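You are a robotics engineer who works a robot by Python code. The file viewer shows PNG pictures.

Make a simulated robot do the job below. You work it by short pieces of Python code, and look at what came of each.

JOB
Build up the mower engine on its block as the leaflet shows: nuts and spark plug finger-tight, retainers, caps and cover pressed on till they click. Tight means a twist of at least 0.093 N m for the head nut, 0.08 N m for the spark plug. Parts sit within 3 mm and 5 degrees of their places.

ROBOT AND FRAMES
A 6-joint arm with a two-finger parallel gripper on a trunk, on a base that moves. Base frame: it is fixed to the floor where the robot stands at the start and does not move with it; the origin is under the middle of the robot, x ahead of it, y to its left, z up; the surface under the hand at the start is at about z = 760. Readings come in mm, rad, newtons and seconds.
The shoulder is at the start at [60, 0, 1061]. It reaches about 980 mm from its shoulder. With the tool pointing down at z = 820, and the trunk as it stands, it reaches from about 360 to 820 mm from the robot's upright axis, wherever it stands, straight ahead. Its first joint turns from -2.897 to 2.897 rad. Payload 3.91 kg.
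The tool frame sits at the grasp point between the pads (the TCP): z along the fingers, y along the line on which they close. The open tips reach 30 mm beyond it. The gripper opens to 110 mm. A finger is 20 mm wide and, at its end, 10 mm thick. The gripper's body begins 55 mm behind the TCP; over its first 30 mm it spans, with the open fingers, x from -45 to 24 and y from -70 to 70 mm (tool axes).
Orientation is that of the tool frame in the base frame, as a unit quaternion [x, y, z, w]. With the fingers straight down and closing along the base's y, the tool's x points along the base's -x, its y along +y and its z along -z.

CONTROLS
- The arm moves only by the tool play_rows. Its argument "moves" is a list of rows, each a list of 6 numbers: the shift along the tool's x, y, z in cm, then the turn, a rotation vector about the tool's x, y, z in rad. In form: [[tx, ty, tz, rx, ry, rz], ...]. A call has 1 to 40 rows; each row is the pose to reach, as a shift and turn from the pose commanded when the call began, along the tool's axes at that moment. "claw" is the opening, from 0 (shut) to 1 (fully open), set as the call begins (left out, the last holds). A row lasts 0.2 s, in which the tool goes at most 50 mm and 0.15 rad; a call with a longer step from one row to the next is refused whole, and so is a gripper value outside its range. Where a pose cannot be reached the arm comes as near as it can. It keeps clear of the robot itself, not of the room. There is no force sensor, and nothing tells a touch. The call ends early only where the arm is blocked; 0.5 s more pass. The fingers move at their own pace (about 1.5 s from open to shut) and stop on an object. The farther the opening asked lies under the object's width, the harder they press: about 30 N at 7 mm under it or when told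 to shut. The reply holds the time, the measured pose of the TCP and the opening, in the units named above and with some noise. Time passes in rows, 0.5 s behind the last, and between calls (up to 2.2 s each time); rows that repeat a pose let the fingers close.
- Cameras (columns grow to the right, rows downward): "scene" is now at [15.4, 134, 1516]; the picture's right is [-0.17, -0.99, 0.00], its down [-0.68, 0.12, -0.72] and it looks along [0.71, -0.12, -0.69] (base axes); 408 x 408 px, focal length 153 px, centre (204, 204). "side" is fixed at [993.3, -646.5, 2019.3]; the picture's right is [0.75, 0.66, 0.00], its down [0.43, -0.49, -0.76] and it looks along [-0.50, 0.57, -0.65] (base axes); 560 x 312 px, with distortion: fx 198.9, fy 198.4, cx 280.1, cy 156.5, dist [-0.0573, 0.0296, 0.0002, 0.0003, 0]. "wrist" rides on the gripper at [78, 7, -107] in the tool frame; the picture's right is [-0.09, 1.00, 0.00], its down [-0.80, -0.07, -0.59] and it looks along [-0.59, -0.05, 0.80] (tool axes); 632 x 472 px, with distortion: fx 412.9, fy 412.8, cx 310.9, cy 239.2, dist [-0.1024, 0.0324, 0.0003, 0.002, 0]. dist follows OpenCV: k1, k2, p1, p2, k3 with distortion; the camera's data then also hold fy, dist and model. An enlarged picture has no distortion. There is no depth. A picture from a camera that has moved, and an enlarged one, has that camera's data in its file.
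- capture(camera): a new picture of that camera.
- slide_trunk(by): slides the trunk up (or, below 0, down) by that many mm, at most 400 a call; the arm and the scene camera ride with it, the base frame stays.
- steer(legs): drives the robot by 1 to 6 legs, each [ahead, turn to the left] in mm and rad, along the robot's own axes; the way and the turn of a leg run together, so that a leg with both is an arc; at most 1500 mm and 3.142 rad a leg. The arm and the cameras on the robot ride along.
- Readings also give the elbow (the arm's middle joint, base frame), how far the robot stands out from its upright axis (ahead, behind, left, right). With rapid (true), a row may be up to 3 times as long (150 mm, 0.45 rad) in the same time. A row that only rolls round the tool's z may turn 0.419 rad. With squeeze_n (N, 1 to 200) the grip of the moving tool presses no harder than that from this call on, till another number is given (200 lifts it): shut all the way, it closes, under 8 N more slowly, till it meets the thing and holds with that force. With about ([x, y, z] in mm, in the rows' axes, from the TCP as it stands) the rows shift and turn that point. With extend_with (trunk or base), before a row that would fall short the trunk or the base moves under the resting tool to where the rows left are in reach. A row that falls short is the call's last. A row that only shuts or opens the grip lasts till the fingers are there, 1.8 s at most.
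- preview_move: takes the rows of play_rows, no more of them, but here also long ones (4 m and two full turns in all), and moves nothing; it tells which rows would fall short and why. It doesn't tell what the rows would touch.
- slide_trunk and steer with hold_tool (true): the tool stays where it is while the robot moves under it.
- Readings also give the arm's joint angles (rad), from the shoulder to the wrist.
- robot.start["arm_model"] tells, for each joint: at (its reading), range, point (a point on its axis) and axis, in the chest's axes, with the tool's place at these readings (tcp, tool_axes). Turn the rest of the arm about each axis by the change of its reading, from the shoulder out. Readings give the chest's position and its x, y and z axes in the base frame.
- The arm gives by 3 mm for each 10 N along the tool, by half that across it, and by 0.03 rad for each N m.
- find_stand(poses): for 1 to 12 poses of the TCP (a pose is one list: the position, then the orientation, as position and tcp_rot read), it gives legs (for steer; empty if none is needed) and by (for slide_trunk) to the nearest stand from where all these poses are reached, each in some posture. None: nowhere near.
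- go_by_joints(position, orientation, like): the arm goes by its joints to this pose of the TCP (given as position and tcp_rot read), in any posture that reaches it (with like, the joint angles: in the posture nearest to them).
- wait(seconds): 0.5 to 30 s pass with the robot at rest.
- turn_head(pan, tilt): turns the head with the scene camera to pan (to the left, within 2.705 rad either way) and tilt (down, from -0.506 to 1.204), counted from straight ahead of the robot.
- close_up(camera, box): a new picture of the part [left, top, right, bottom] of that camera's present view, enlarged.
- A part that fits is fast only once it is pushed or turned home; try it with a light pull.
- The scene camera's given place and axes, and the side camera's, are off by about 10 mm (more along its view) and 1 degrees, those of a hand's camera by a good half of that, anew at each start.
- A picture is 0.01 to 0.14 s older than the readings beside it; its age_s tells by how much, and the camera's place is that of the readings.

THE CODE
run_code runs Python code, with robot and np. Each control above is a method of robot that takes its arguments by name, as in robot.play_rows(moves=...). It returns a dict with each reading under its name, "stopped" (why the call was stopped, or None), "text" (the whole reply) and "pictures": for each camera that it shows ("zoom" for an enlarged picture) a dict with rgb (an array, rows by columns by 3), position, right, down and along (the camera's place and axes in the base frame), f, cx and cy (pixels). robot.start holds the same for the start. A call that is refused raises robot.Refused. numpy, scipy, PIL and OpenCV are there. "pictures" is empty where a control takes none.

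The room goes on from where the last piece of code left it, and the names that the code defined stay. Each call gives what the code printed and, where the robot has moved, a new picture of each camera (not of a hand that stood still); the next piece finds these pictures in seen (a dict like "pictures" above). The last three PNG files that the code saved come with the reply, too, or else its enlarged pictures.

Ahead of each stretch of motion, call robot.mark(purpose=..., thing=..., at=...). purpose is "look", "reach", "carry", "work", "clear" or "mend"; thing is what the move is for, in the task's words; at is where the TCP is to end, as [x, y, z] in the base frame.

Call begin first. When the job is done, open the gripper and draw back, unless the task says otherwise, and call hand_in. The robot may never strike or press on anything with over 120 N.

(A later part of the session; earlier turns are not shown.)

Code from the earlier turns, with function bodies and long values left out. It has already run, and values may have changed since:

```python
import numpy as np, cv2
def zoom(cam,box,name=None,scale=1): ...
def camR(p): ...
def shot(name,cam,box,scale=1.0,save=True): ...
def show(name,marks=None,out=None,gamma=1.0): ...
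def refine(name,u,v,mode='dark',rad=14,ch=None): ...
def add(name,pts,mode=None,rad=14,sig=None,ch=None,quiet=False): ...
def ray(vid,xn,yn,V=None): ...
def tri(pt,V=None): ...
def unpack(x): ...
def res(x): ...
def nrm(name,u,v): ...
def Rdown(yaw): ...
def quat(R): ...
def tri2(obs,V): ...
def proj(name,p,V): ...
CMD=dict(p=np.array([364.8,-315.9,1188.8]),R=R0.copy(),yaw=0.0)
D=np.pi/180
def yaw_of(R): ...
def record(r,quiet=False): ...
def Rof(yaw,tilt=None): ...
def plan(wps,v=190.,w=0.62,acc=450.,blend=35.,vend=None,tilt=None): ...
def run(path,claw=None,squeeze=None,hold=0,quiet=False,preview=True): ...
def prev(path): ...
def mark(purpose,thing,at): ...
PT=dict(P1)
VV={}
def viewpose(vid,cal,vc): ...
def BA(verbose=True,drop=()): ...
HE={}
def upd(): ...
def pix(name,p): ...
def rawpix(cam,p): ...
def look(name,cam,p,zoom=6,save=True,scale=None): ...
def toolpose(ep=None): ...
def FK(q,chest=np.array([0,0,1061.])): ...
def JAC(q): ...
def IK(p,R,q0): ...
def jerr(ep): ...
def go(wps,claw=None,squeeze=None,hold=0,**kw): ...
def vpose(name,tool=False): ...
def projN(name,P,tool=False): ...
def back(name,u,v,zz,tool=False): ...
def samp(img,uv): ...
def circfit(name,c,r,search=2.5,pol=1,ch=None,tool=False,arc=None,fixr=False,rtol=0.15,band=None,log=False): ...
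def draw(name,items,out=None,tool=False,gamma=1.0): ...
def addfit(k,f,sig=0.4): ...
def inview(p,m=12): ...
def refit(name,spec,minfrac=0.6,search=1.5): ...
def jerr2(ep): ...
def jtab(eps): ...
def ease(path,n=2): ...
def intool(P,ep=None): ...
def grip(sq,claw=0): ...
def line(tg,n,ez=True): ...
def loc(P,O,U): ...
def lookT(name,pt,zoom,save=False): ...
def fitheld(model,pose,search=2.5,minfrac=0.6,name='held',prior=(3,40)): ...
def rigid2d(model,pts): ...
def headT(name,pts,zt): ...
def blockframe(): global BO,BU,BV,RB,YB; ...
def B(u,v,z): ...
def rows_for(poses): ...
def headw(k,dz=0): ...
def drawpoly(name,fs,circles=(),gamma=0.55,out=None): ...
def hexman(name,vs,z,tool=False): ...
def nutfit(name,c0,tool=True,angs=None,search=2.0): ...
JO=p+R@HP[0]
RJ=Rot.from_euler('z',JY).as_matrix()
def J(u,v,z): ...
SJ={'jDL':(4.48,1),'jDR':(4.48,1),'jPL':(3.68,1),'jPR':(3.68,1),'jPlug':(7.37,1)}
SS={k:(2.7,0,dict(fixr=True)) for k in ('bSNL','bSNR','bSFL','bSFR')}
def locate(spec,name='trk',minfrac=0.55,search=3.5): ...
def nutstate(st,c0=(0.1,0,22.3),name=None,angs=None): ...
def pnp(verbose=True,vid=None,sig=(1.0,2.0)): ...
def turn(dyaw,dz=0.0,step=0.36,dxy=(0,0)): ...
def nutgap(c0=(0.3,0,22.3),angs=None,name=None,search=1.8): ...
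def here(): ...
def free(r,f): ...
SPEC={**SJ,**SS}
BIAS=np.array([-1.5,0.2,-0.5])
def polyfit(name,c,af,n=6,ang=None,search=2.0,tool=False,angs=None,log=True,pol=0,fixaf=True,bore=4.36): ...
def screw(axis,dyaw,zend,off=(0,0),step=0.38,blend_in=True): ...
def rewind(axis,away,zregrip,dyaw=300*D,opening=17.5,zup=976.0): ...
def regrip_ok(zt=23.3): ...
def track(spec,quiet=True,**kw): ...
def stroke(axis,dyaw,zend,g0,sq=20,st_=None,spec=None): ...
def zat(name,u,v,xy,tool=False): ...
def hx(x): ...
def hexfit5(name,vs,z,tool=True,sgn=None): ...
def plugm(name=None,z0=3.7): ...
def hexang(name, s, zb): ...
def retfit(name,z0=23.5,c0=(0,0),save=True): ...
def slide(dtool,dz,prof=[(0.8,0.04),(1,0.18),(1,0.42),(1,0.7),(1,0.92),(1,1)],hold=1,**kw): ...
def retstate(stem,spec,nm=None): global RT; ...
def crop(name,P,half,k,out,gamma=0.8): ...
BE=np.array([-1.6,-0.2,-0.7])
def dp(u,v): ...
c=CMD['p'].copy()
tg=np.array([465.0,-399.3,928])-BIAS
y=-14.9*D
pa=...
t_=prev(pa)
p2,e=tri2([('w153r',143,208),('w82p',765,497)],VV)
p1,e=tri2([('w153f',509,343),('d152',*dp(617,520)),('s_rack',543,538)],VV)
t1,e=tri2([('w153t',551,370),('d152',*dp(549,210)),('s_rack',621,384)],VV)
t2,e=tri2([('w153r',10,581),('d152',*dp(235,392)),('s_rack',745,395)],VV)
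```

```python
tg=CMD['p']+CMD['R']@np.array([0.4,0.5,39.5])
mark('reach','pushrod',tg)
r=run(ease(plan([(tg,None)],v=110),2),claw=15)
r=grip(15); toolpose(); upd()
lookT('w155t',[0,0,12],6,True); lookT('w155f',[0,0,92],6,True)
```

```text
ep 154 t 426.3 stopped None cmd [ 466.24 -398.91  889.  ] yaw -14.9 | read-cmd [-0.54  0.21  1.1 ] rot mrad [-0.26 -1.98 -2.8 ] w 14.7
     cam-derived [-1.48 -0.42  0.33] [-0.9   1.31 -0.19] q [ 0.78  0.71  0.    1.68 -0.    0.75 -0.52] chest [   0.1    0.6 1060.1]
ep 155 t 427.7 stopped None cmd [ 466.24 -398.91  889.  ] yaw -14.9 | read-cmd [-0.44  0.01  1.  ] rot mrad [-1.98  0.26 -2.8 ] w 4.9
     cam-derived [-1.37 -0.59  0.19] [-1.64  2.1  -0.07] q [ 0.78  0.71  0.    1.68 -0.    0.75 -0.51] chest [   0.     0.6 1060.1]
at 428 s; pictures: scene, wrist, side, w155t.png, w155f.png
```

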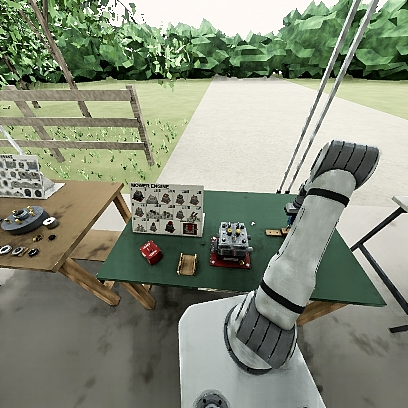

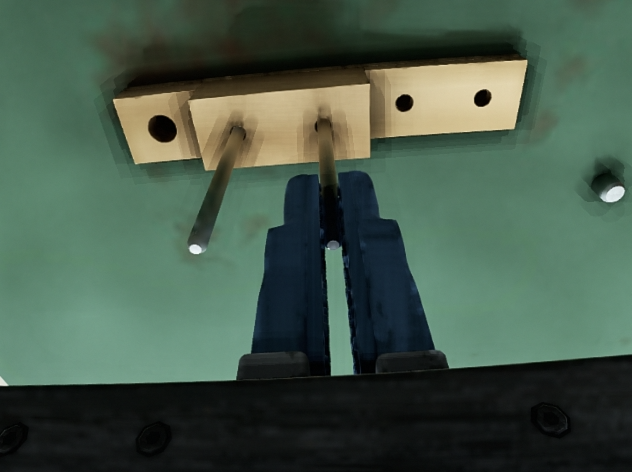

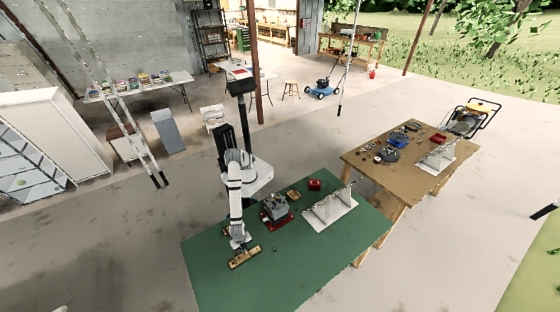

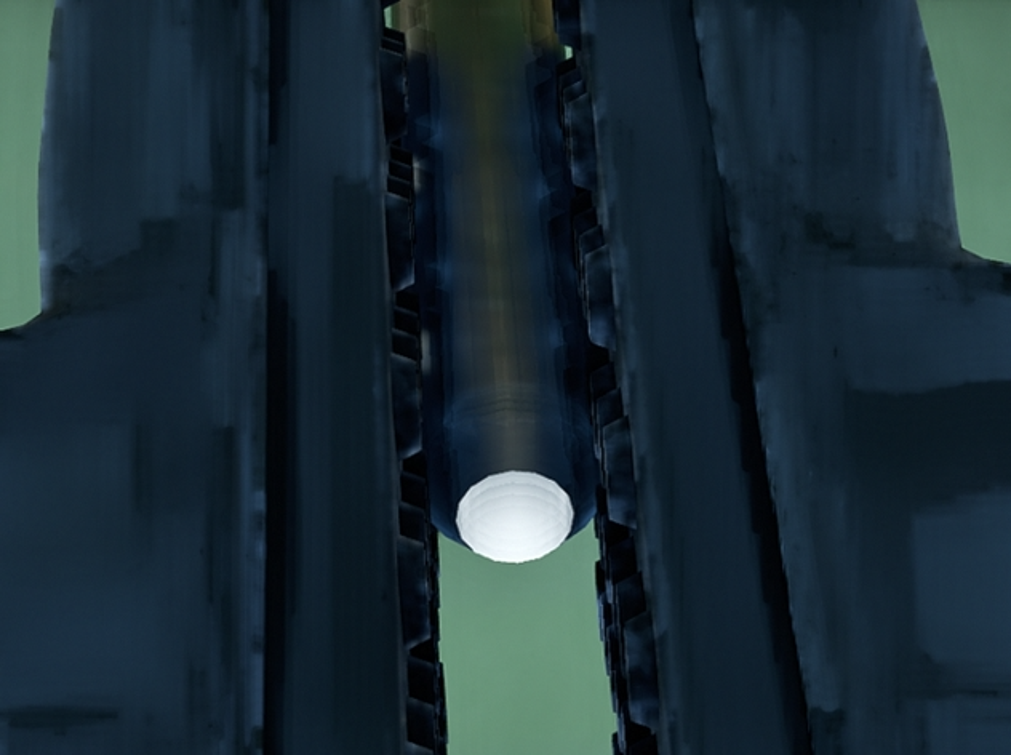

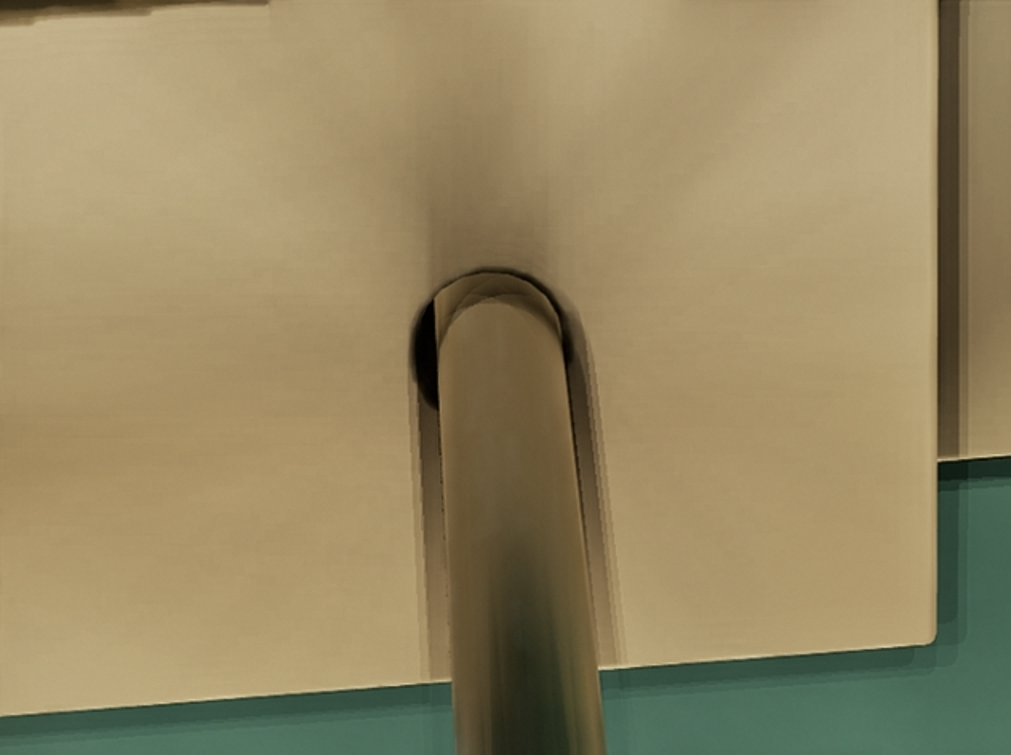

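```python
t=circfit('w155t',back('w155t',514,517,6.3,True),1.8,search=0.2,pol=-1,tool=True); t0=circfit('w153t',back('w153t',551,370,45.3,True),1.8,search=0.2,pol=-1,tool=True); print(t['c'],t['r'],t0['r'])
RTOP=HE['t']+(t['c']-HE['t'])*t0['r']/t['r']; print(RTOP)
hz=131-39.5+0.6; print('hole',back('w155f',494,347,hz,True),'rod y',back('w155f',502,350,hz,True))
y=-14.9*D; dirT=np.array([0.022,0.004,1.0]); tilt=np.cross(Rdown(y)@dirT,[0,0,-1.0]); print(tilt,Rof(y,tilt)@dirT)
c=CMD['p'].copy(); hl=PT['jPL'].copy(); BOT=np.array([-0.3,0,6.3])+dirT*122
tg=hl+np.array([0,0,7.0])-Rof(y,tilt)@BOT-BE; print(tg)
pa=ease(plan([([c[0],c[1],960],None),([472,-190,1085],y),([tg[0],tg[1],1090],y),(tg,y)],blend=[22,50,10],w=0.70,v=200,tilt=tilt),3)
t_=prev(pa); print(len(pa),t_); assert 'every row' in t_
for p_,y_,t_ in pa: print((RJ.T@(p_-JO)).round(0),t_.round(3))
```

```text
[-1.16 -0.01  6.3 ] 1.7792492132266027 1.7782925567608967
[-1.12 -0.01  6.25]
hole [ 1.8  -0.45 92.1 ] rod y [ 1.61 -0.07 92.1 ]
[-0.01 -0.02 -0.  ] [ 0. -0. -1.]
[ 464.95  -47.13 1061.55]
18 every row is in reach
[ 148. -320.  -29.] [-0. -0.  0.]
[ 148. -320.   -5.] [-0. -0.  0.]
[ 146. -314.   30.] [-0. -0.  0.]
[ 140. -287.   55.] [-0.   -0.01  0.  ]
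[ 132. -256.   74.] [-0.   -0.01  0.  ]
[ 125. -224.   93.] [-0.   -0.01  0.  ]
[ 117. -193.  112.] [-0.   -0.01  0.  ]
[ 109. -161.  130.] [-0.01 -0.01  0.  ]
[ 101. -128.  146.] [-0.01 -0.01  0.  ]
[ 91. -94. 157.] [-0.01 -0.01  0.  ]
[ 80. -59. 162.] [-0.01 -0.02  0.  ]
[ 69. -23. 163.] [-0.01 -0.02  0.  ]
[ 58.  12. 163.] [-0.01 -0.02  0.  ]
[ 55.  20. 147.] [-0.01 -0.02  0.  ]
[ 55.  20. 138.] [-0.01 -0.02  0.  ]
[ 55.  20. 136.] [-0.01 -0.02  0.  ]
[ 55.  20. 136.] [-0.01 -0.02  0.  ]
[ 55.  20. 136.] [-0.01 -0.02  0.  ]
at 428 s; pictures: scene, wrist, side
```

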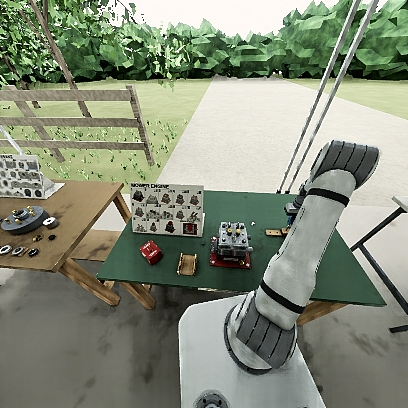

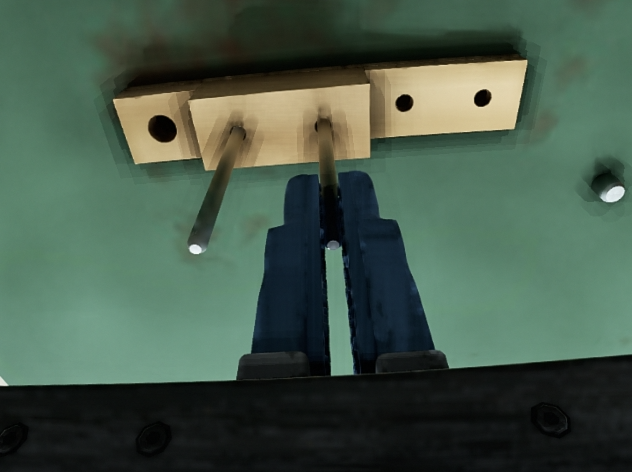

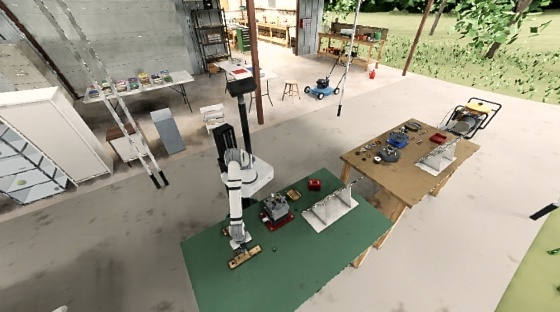

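```python
dirT=np.array([0.026,0.0,1.0]); tilt=np.cross(Rdown(y)@dirT,[0,0,-1.0])
BOT=RTOP+dirT*122
tg=hl+np.array([0,0,7.0])-Rof(y,tilt)@BOT-BE; print(tg)
pa=ease(plan([([c[0],c[1],965],None),([472,-190,1085],y),([tg[0],tg[1],1090],y),(tg,y)],blend=[22,50,10],w=0.70,v=200,tilt=tilt),3)
t_=prev(pa); assert 'every row' in t_
mark('carry','pushrod',tg)
r=run(pa,hold=1); toolpose(); upd()
SR={k:SJ[k] for k in ['jDL','jDR','jPR']}|{k:SS[k] for k in ['bSNL']}|{k:SPEC[k] for k in ['jVL','jVR','jRR','jRL']}
o=locate(SR,'w156j'); print(intool(hl))
lookT('w156f',BOT,6,False); draw('w156f',[(intool(hl),3.68,True),(BOT,1.78,True),(BOT-[0,0,2],3.05,True)])
look('d156','side',hl+[0,0,50],6,save=False); crop('d156',hl+[0,0,40],50,8,'a.png')
look('s156','scene',hl+[0,0,50],6,save=False); crop('s156',hl+[0,0,40],70,6,'b.png')
```

```text
[ 464.13  -46.93 1061.48]
ep 156 t 431.6 stopped None cmd [ 464.13  -46.93 1061.48] yaw -14.9 | read-cmd [-1.53  0.63  0.92] rot mrad [-0.9  -2.13 -0.82] w 4.9
     cam-derived [-2.44 -1.28  0.64] [ 0.36 -0.92 -2.77] q [ 0.11  0.1   0.    2.1  -0.01  0.91  0.15] chest [   0.1    0.6 1060.1]
pnp {'jPR': 0.9, 'jRR': 2.7, 'jRL': 1.9}
   true-cmd [-3.12 -0.92 -0.33] rot [ 0.1  -0.22 -6.55]
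[  0.99   1.07 135.65]
at 432 s; pictures: scene, wrist, side, w156f.png, a.png, b.png
```

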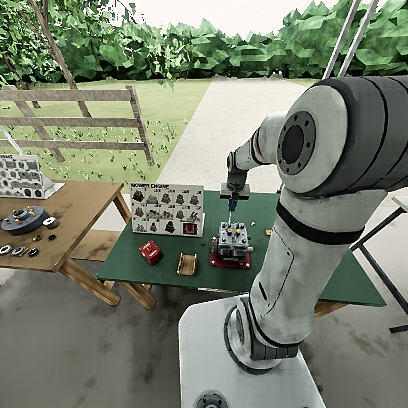

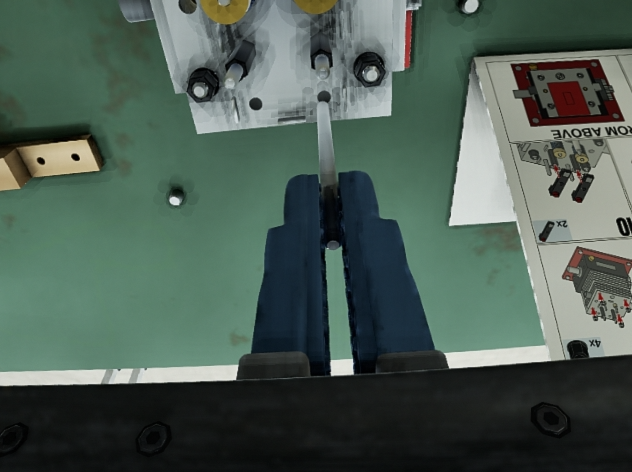

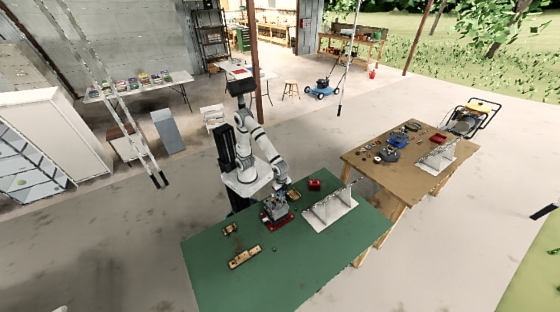

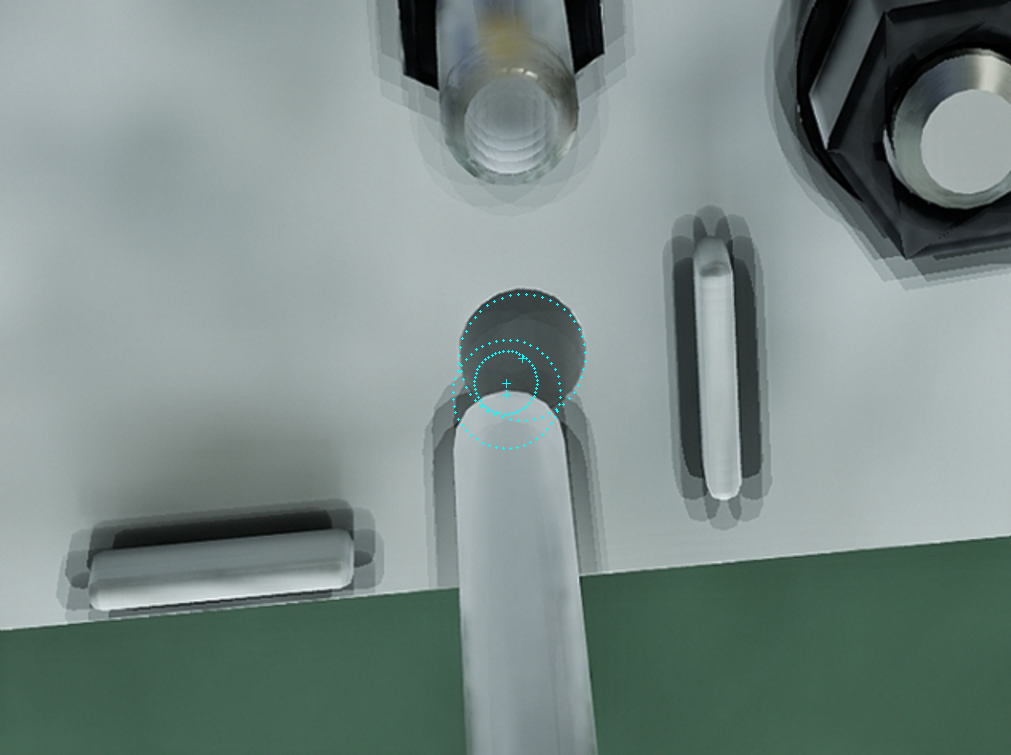

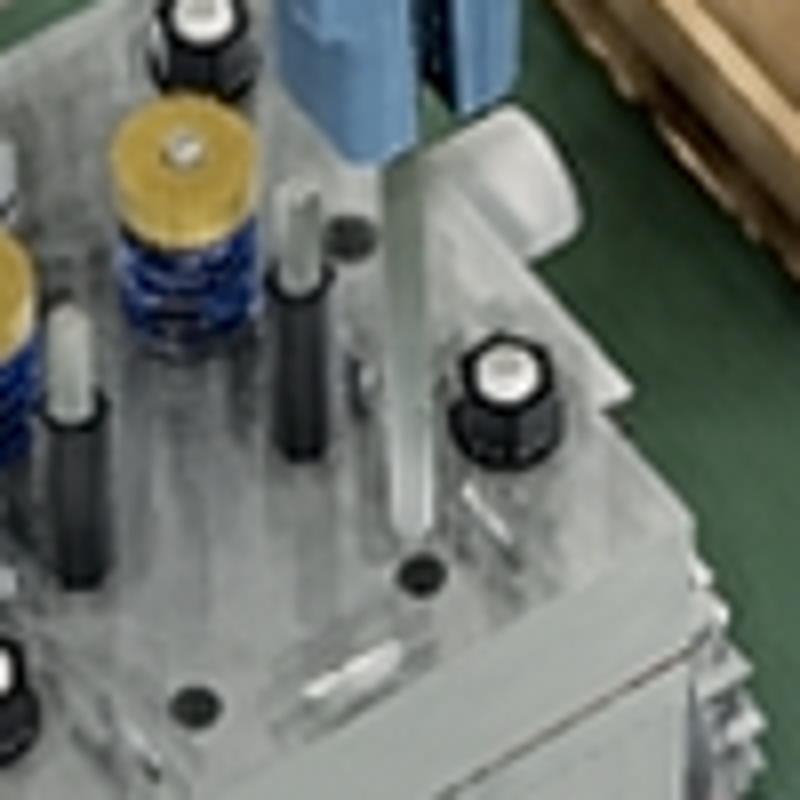

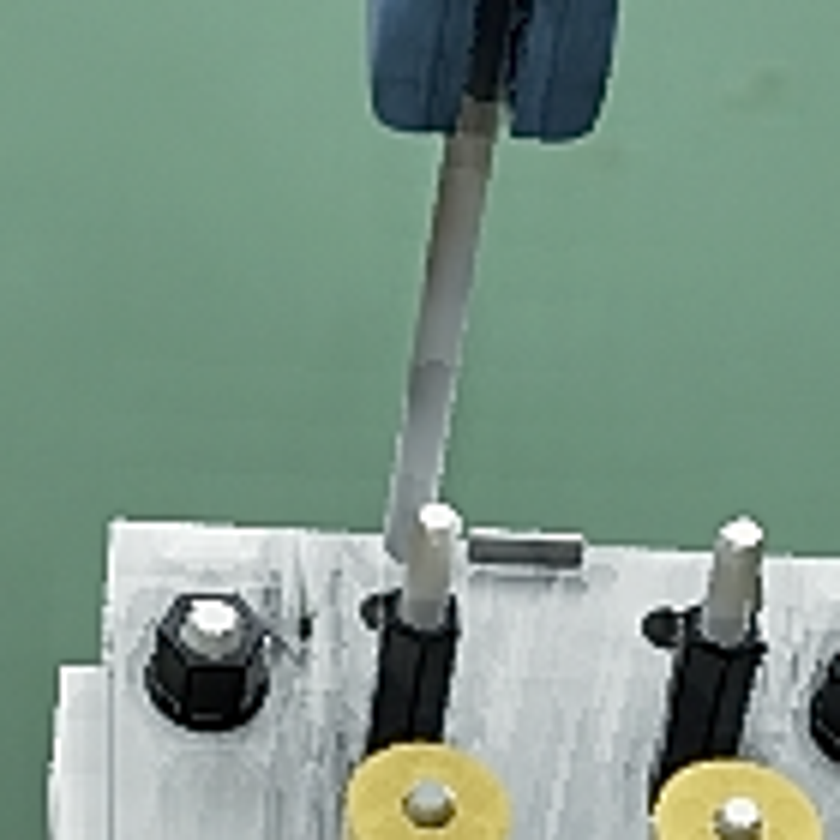

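```python
def rodend(name,z=118.7,c0=None):
    lookT(name,[1.5,0,z+4],6,False)
    f=circfit(name,c0 if c0 is not None else (1.6,0.1,z),3.08,search=1.5,pol=0,tool=True,arc=(-80,80),fixr=True); return f
f=circfit('w156f',(1.6,0.1,118.7),3.08,search=1.0,pol=0,tool=True,arc=(-80,80),fixr=True); print(f['c'],f['frac'])
h=circfit('w156f',intool(hl),3.68,search=1.0,pol=0,tool=True,arc=(-110,110)); print(h['c'],h['r'],h['frac'])
RE=f['c'].copy()
e=h['c']-(RE+dirT*(h['c'][2]-RE[2])); print('err',e)
r=slide(0.8*e[:2],11.5,prof=[(0.5,0.15),(0.9,0.5),(1,0.85),(1,1)]); toolpose(); upd()
o=locate(SR,None); print(intool(hl))
lookT('w157f',RE,6,False); draw('w157f',[(intool(hl),3.68,True),(RE,3.08,True)])
look('d157','side',hl+[0,0,50],6,save=False); crop('d157',hl+[0,0,10],25,16,'a.png')
```

```text
[  1.63  -0.1  118.7 ] 1.0
[  1.28   1.08 135.65] 3.683413219478154 1.0
err [-0.8   1.18  0.  ]
ep 157 t 432.7 stopped None cmd [ 464.98  -46.18 1050.  ] yaw -14.9 | read-cmd [-1.48  1.28 -0.3 ] rot mrad [-0.9  -2.13 -0.82] w 4.9
     cam-derived [-1.88 -1.08  1.07] [-0.4  -2.54 -1.09] q [ 0.11  0.12  0.    2.11 -0.01  0.88  0.15] chest [   0.1    0.6 1060.1]
pnp {'jPR': 1.2, 'jRR': 1.8, 'jRL': 1.9}
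   true-cmd [-2.62 -1.53  0.37] rot [-1.37 -1.04 -5.8 ]
[  2.12   0.74 124.83]
at 433 s; pictures: scene, wrist, side, w157f.png, a.png
```

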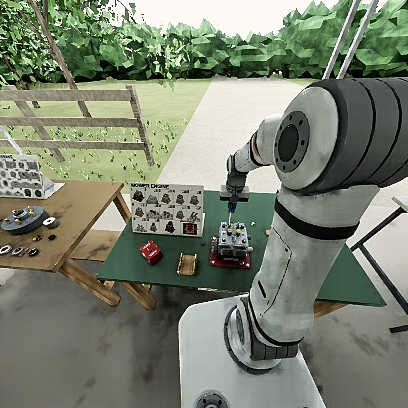

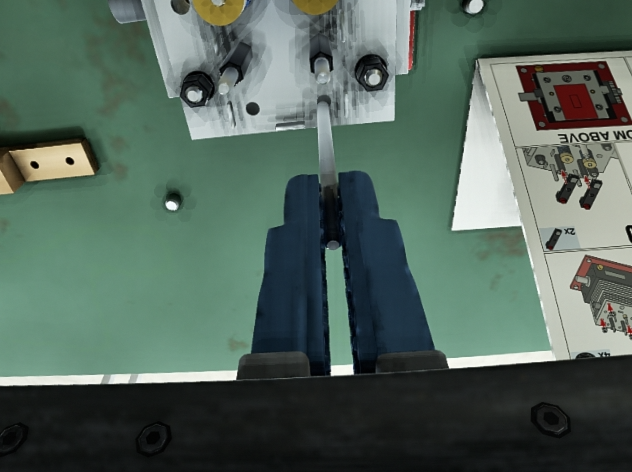

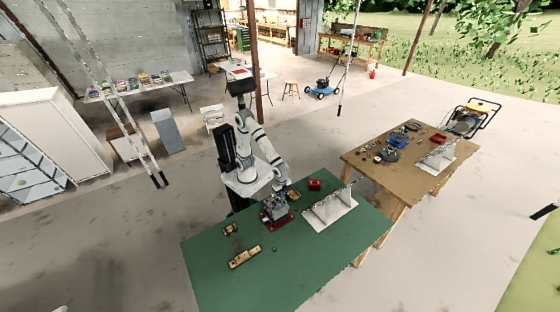

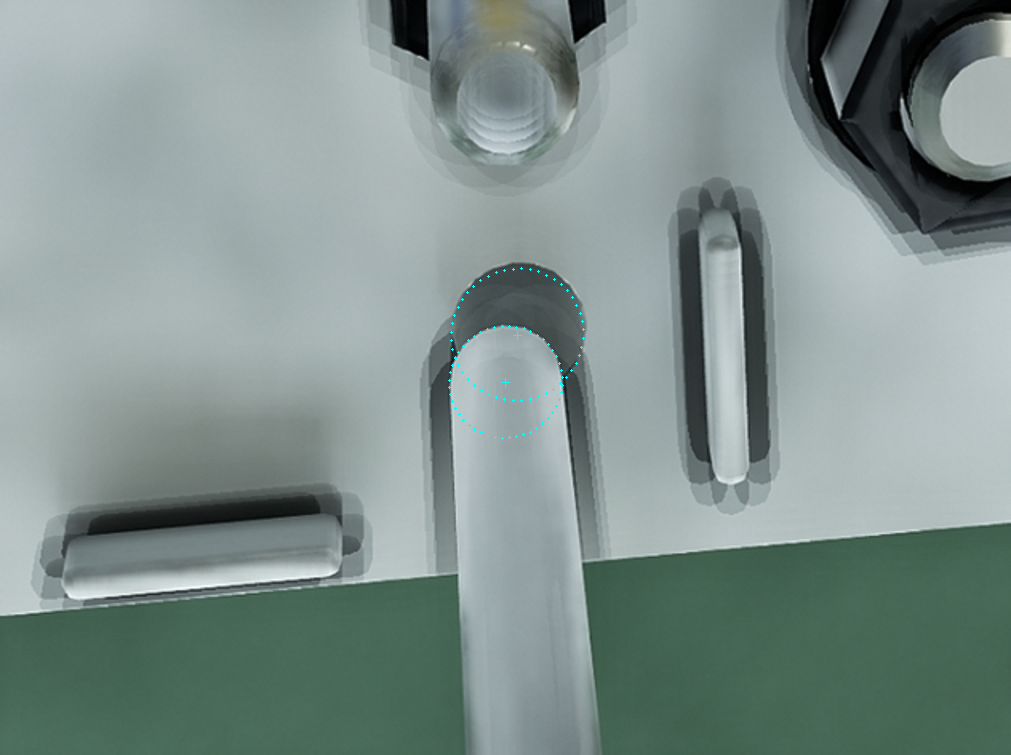

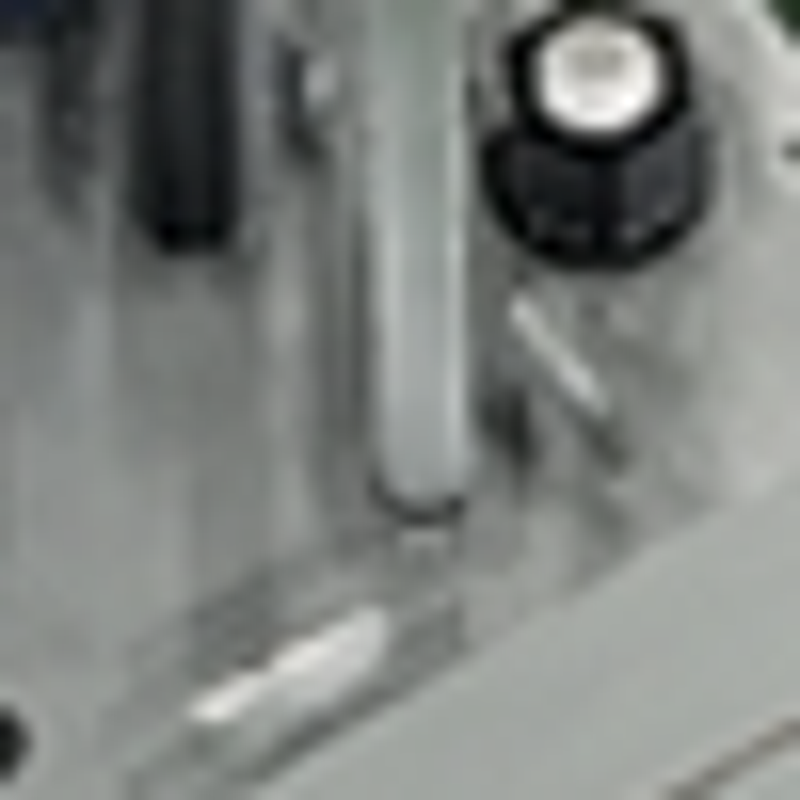

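```python
mark('carry','pushrod',CMD['p']-[0,0,82])
r=slide((0.7,0.7),25,prof=[(0.9,0.02),(1,0.1),(1,0.25),(1,0.5),(1,0.75),(1,0.93),(1,1)]); toolpose(); upd()
o=locate(SR,None); print(intool(hl))
def rodtop(name,z=6.25):
    lookT(name,[0,0,z+6],6,False); t=circfit(name,(RTOP[0],0,z),1.78,search=2.5,pol=-1,tool=True); c=HE['t']+(t['c']-HE['t'])*1.778/t['r']; print('rod top',t['c'],c,t['frac']); return t['c']
rodtop('tmpt')
lookT('w158f',intool(hl),6,False); draw('w158f',[(intool(hl),3.68,True)])
```

```text
ep 158 t 434.4 stopped None cmd [ 464.49  -45.32 1024.98] yaw -14.9 | read-cmd [ 0.31 -1.98 -1.38] rot mrad [ 1.08 -2.39 -0.8 ] w 4.9
     cam-derived [-0.33 -1.11  0.13] [ 0.1  -0.61  1.12] q [ 0.11  0.16  0.    2.14 -0.    0.81  0.15] chest [   0.1    0.6 1060.1]
pnp {'jPR': 1.6, 'jRR': 1.7}
   true-cmd [-1.92 -1.23 -1.35] rot [-2.52 -0.3  -0.5 ]
[ 1.25 -0.34 98.11]
rod top [-1.2  -0.03  6.25] [-1.4  -0.03  6.51] 1.0
at 434 s; pictures: scene, wrist, side, w158f.png
```

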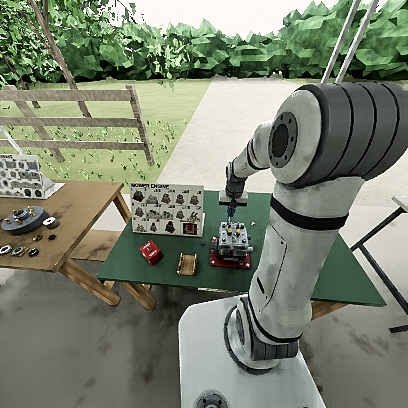

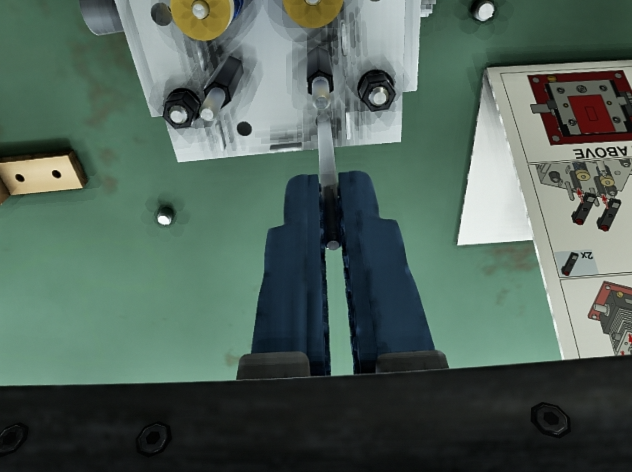

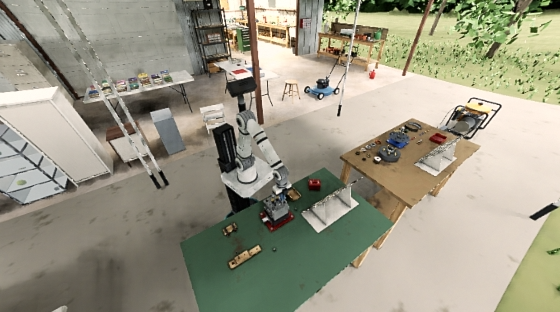

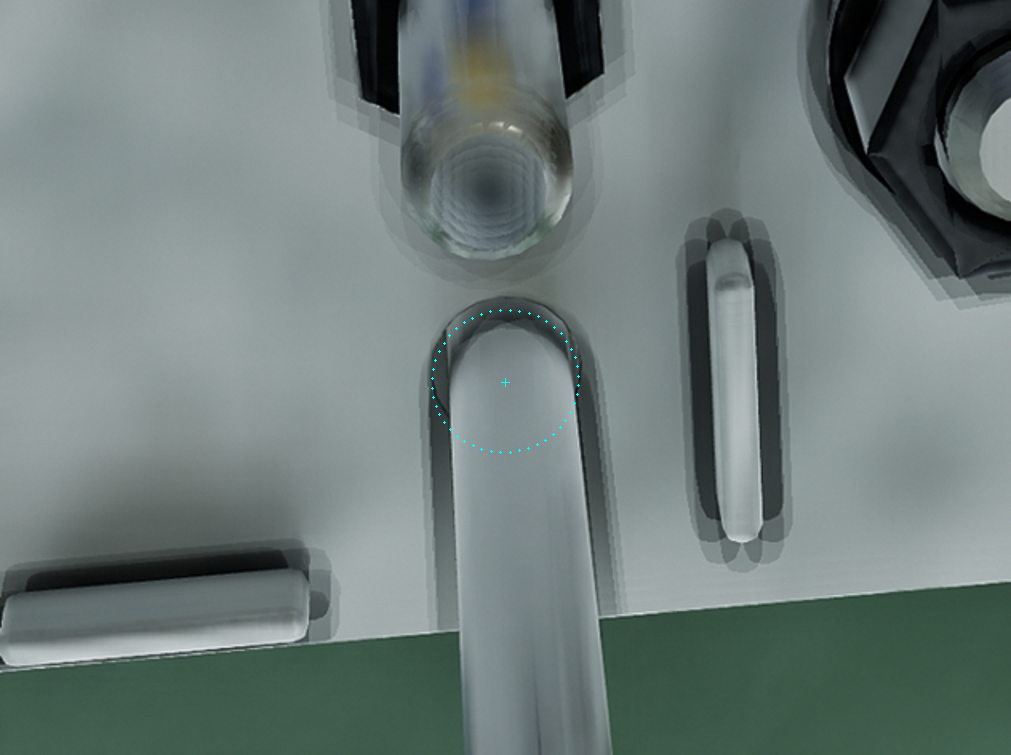

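```python
r=slide((0.4,-0.2),55.5,prof=[(0.3,0.04),(0.6,0.14),(0.9,0.3),(1,0.48),(1,0.66),(1,0.82),(1,0.93),(1,0.985),(1,1)]); toolpose(); upd()
SR2={k:SJ[k] for k in ['jDL','jDR','jPR']}|{k:SPEC[k] for k in ['jVL','jVR','jRR','jRL']}
o=locate(SR2,'w159j'); s=intool(hl); print(s)
t=rodtop('tmpt'); print('rod top over head',s[2]-t[2])
```

```text
ep 159 t 436.5 stopped None cmd [464.05 -45.41 969.47] yaw -14.9 | read-cmd [ 0.65 -1.49 -0.17] rot mrad [-0.9  -2.13 -0.82] w 4.9
     cam-derived [-0.88 -0.81 -0.43] [-1.04 -0.68 -2.42] q [ 0.11  0.26  0.    2.2  -0.01  0.65  0.15] chest [   0.1    0.6 1060.1]
pnp {'jDL': 1.2, 'jPR': 1.2, 'jVL': 3.5, 'jRR': 1.5, 'jRL': 1.0}
   true-cmd [-1.44 -1.98 -0.47] rot [ -0.67  -1.64 -12.82]
[ 0.08  0.25 43.49]
rod top [-1.2  -0.04  6.25] [-1.47 -0.04  6.59] 1.0
rod top over head 37.24440063930234
at 437 s; pictures: scene, wrist, side, w159j.png
```

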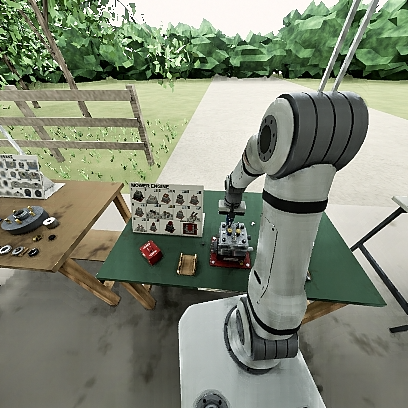

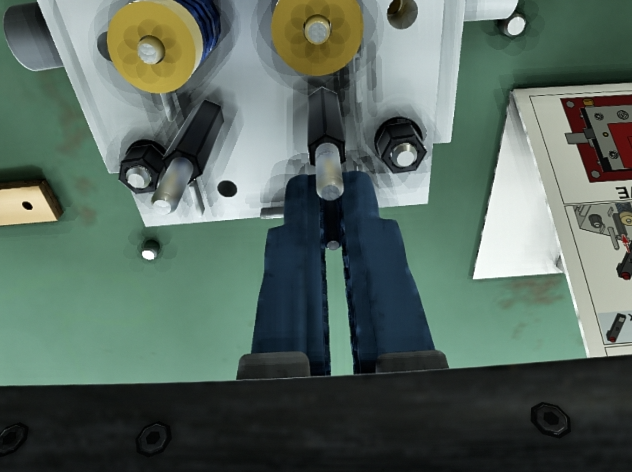

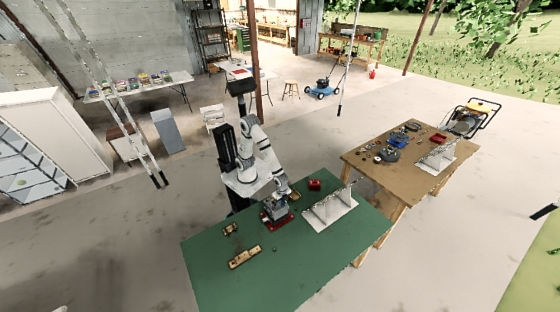

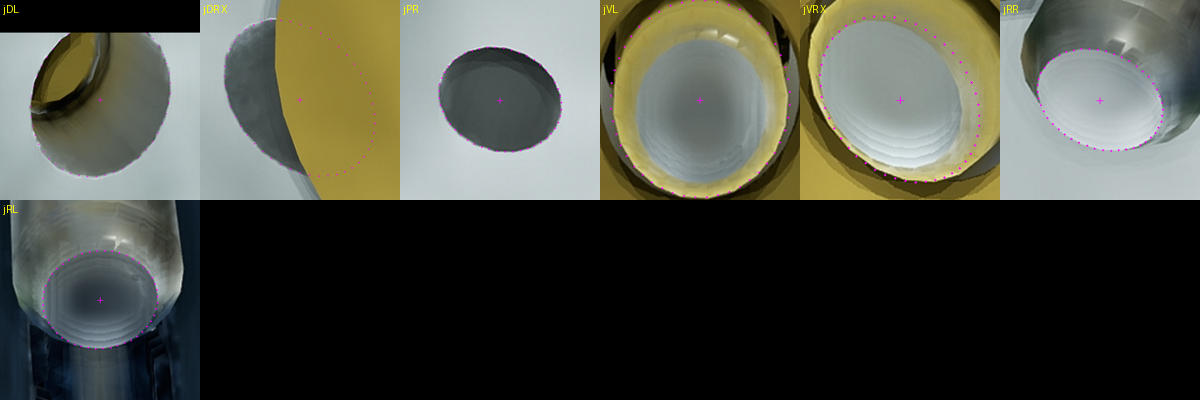

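```python
r=slide((0.2,0.1),2.5,prof=[(0.5,0.4),(1,0.85),(1,1)]); toolpose(); upd()
SR2={k:SJ[k] for k in ['jDL','jPR']}|{k:SPEC[k] for k in ['jRR','jRL']}
o=locate(SR2,None); s=intool(hl); print(s)
t=rodtop('tmpt'); print('rod top over head',s[2]-t[2]); draw('tmpt',[(t,1.78,True)])
```

```text
ep 160 t 437.7 stopped None cmd [463.88 -45.27 966.97] yaw -14.9 | read-cmd [ 0.22 -0.83  0.83] rot mrad [-2.89 -1.87 -0.85] w 5.0
     cam-derived [-0.57 -1.09  1.31] [-4.31 -3.88 -2.28] q [ 0.11  0.26  0.    2.2  -0.01  0.65  0.16] chest [  -0.1    0.6 1060.1]
pnp {'jDL': 1.3, 'jPR': 1.4, 'jRR': 1.0, 'jRL': 0.1}
   true-cmd [-1.59 -1.25  0.61] rot [ -4.    -4.61 -12.55]
[-0.35 -0.41 42.09]
rod top [-1.21  0.    6.25] [-1.44  0.01  6.54] 1.0
rod top over head 35.83781426033222
at 438 s; pictures: scene, wrist, side, tmpt.png
```

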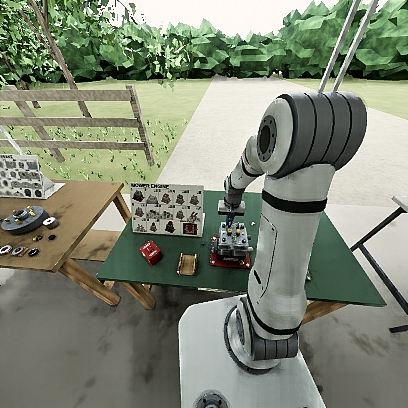

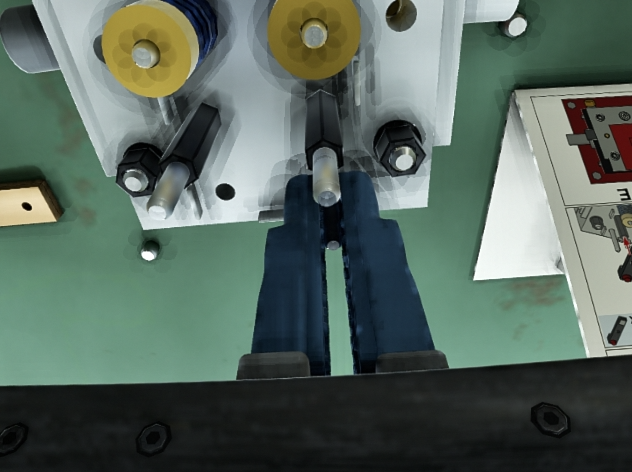

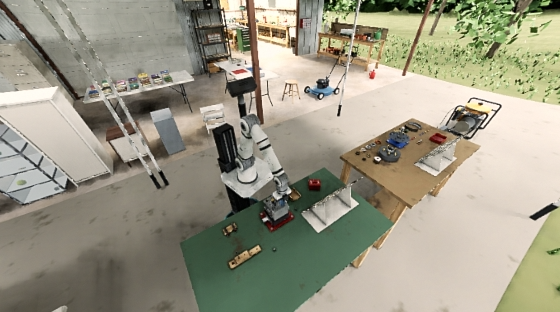

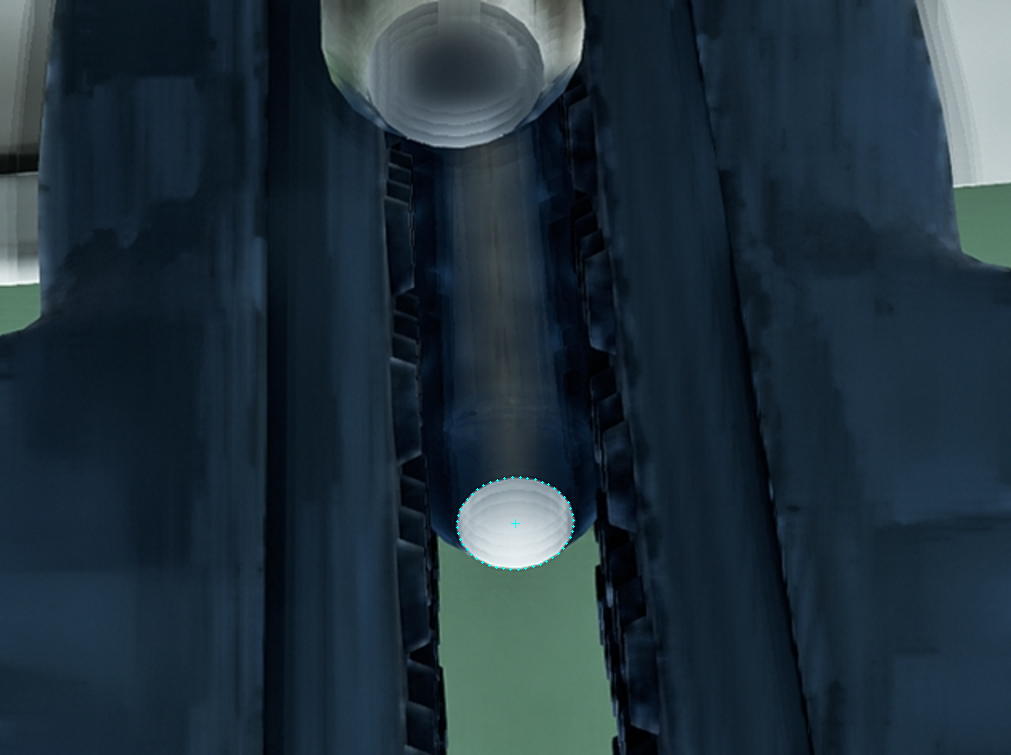

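```python
c=CMD['p'].copy(); y=-14.9*D; tg=np.array([466.5,-399.5,928.0])+Rdown(y)@np.array([2.0,-39.7,0])
pa=[here()]+ease(plan([([c[0],c[1],1025],None),([462,-200,1020],y),([tg[0],tg[1],965],y),(tg,y)],blend=[16,50,18],w=0.70,v=220,tilt=(0,0,0)),3)
t_=prev(pa); print(len(pa),t_); assert 'every row' in t_
for p_,y_,t_ in pa[:7]: print((RJ.T@(p_-JO)).round(0))
mark('reach','pushrod',tg)
r=run(pa,claw=11.5,hold=1); toolpose(); upd()
lookT('w161t',[0,0,45],6,False); lookT('w161f',[0,0,131],6,True)
t=circfit('w161t',(0,0,45),1.78,search=3.5,pol=-1,tool=True); tc=HE['t']+(t['c']-HE['t'])*1.778/t['r']; print(t['c'],tc,t['frac']); draw('w161t',[t])
look('d161','side',J(30,0,25),6,save=False); crop('d161',J(30,0,25),50,8,'a.png')
```

```text
18 every row is in reach
[54. 21. 41.]
[54. 21. 50.]
[54. 21. 74.]
[59. -0. 98.]
[ 69. -41.  97.]
[ 80. -81.  96.]
[  90. -122.   92.]
ep 161 t 441.9 stopped None cmd [ 454.36 -437.35  928.  ] yaw -14.9 | read-cmd [-0.16 -1.05 -0.2 ] rot mrad [-1.98  0.26 -0.56] w 12.1
     cam-derived [-1.17 -1.48  0.06] [-2.33  2.73 -0.73] q [ 0.84  0.69  0.    1.59 -0.01  0.86 -0.57] chest [   0.1    0.6 1060.1]
[-0.25  0.21 45.  ] [ 0.26  0.2  44.06] 1.0
at 442 s; pictures: scene, wrist, side, w161f.png, w161t.png, a.png
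```

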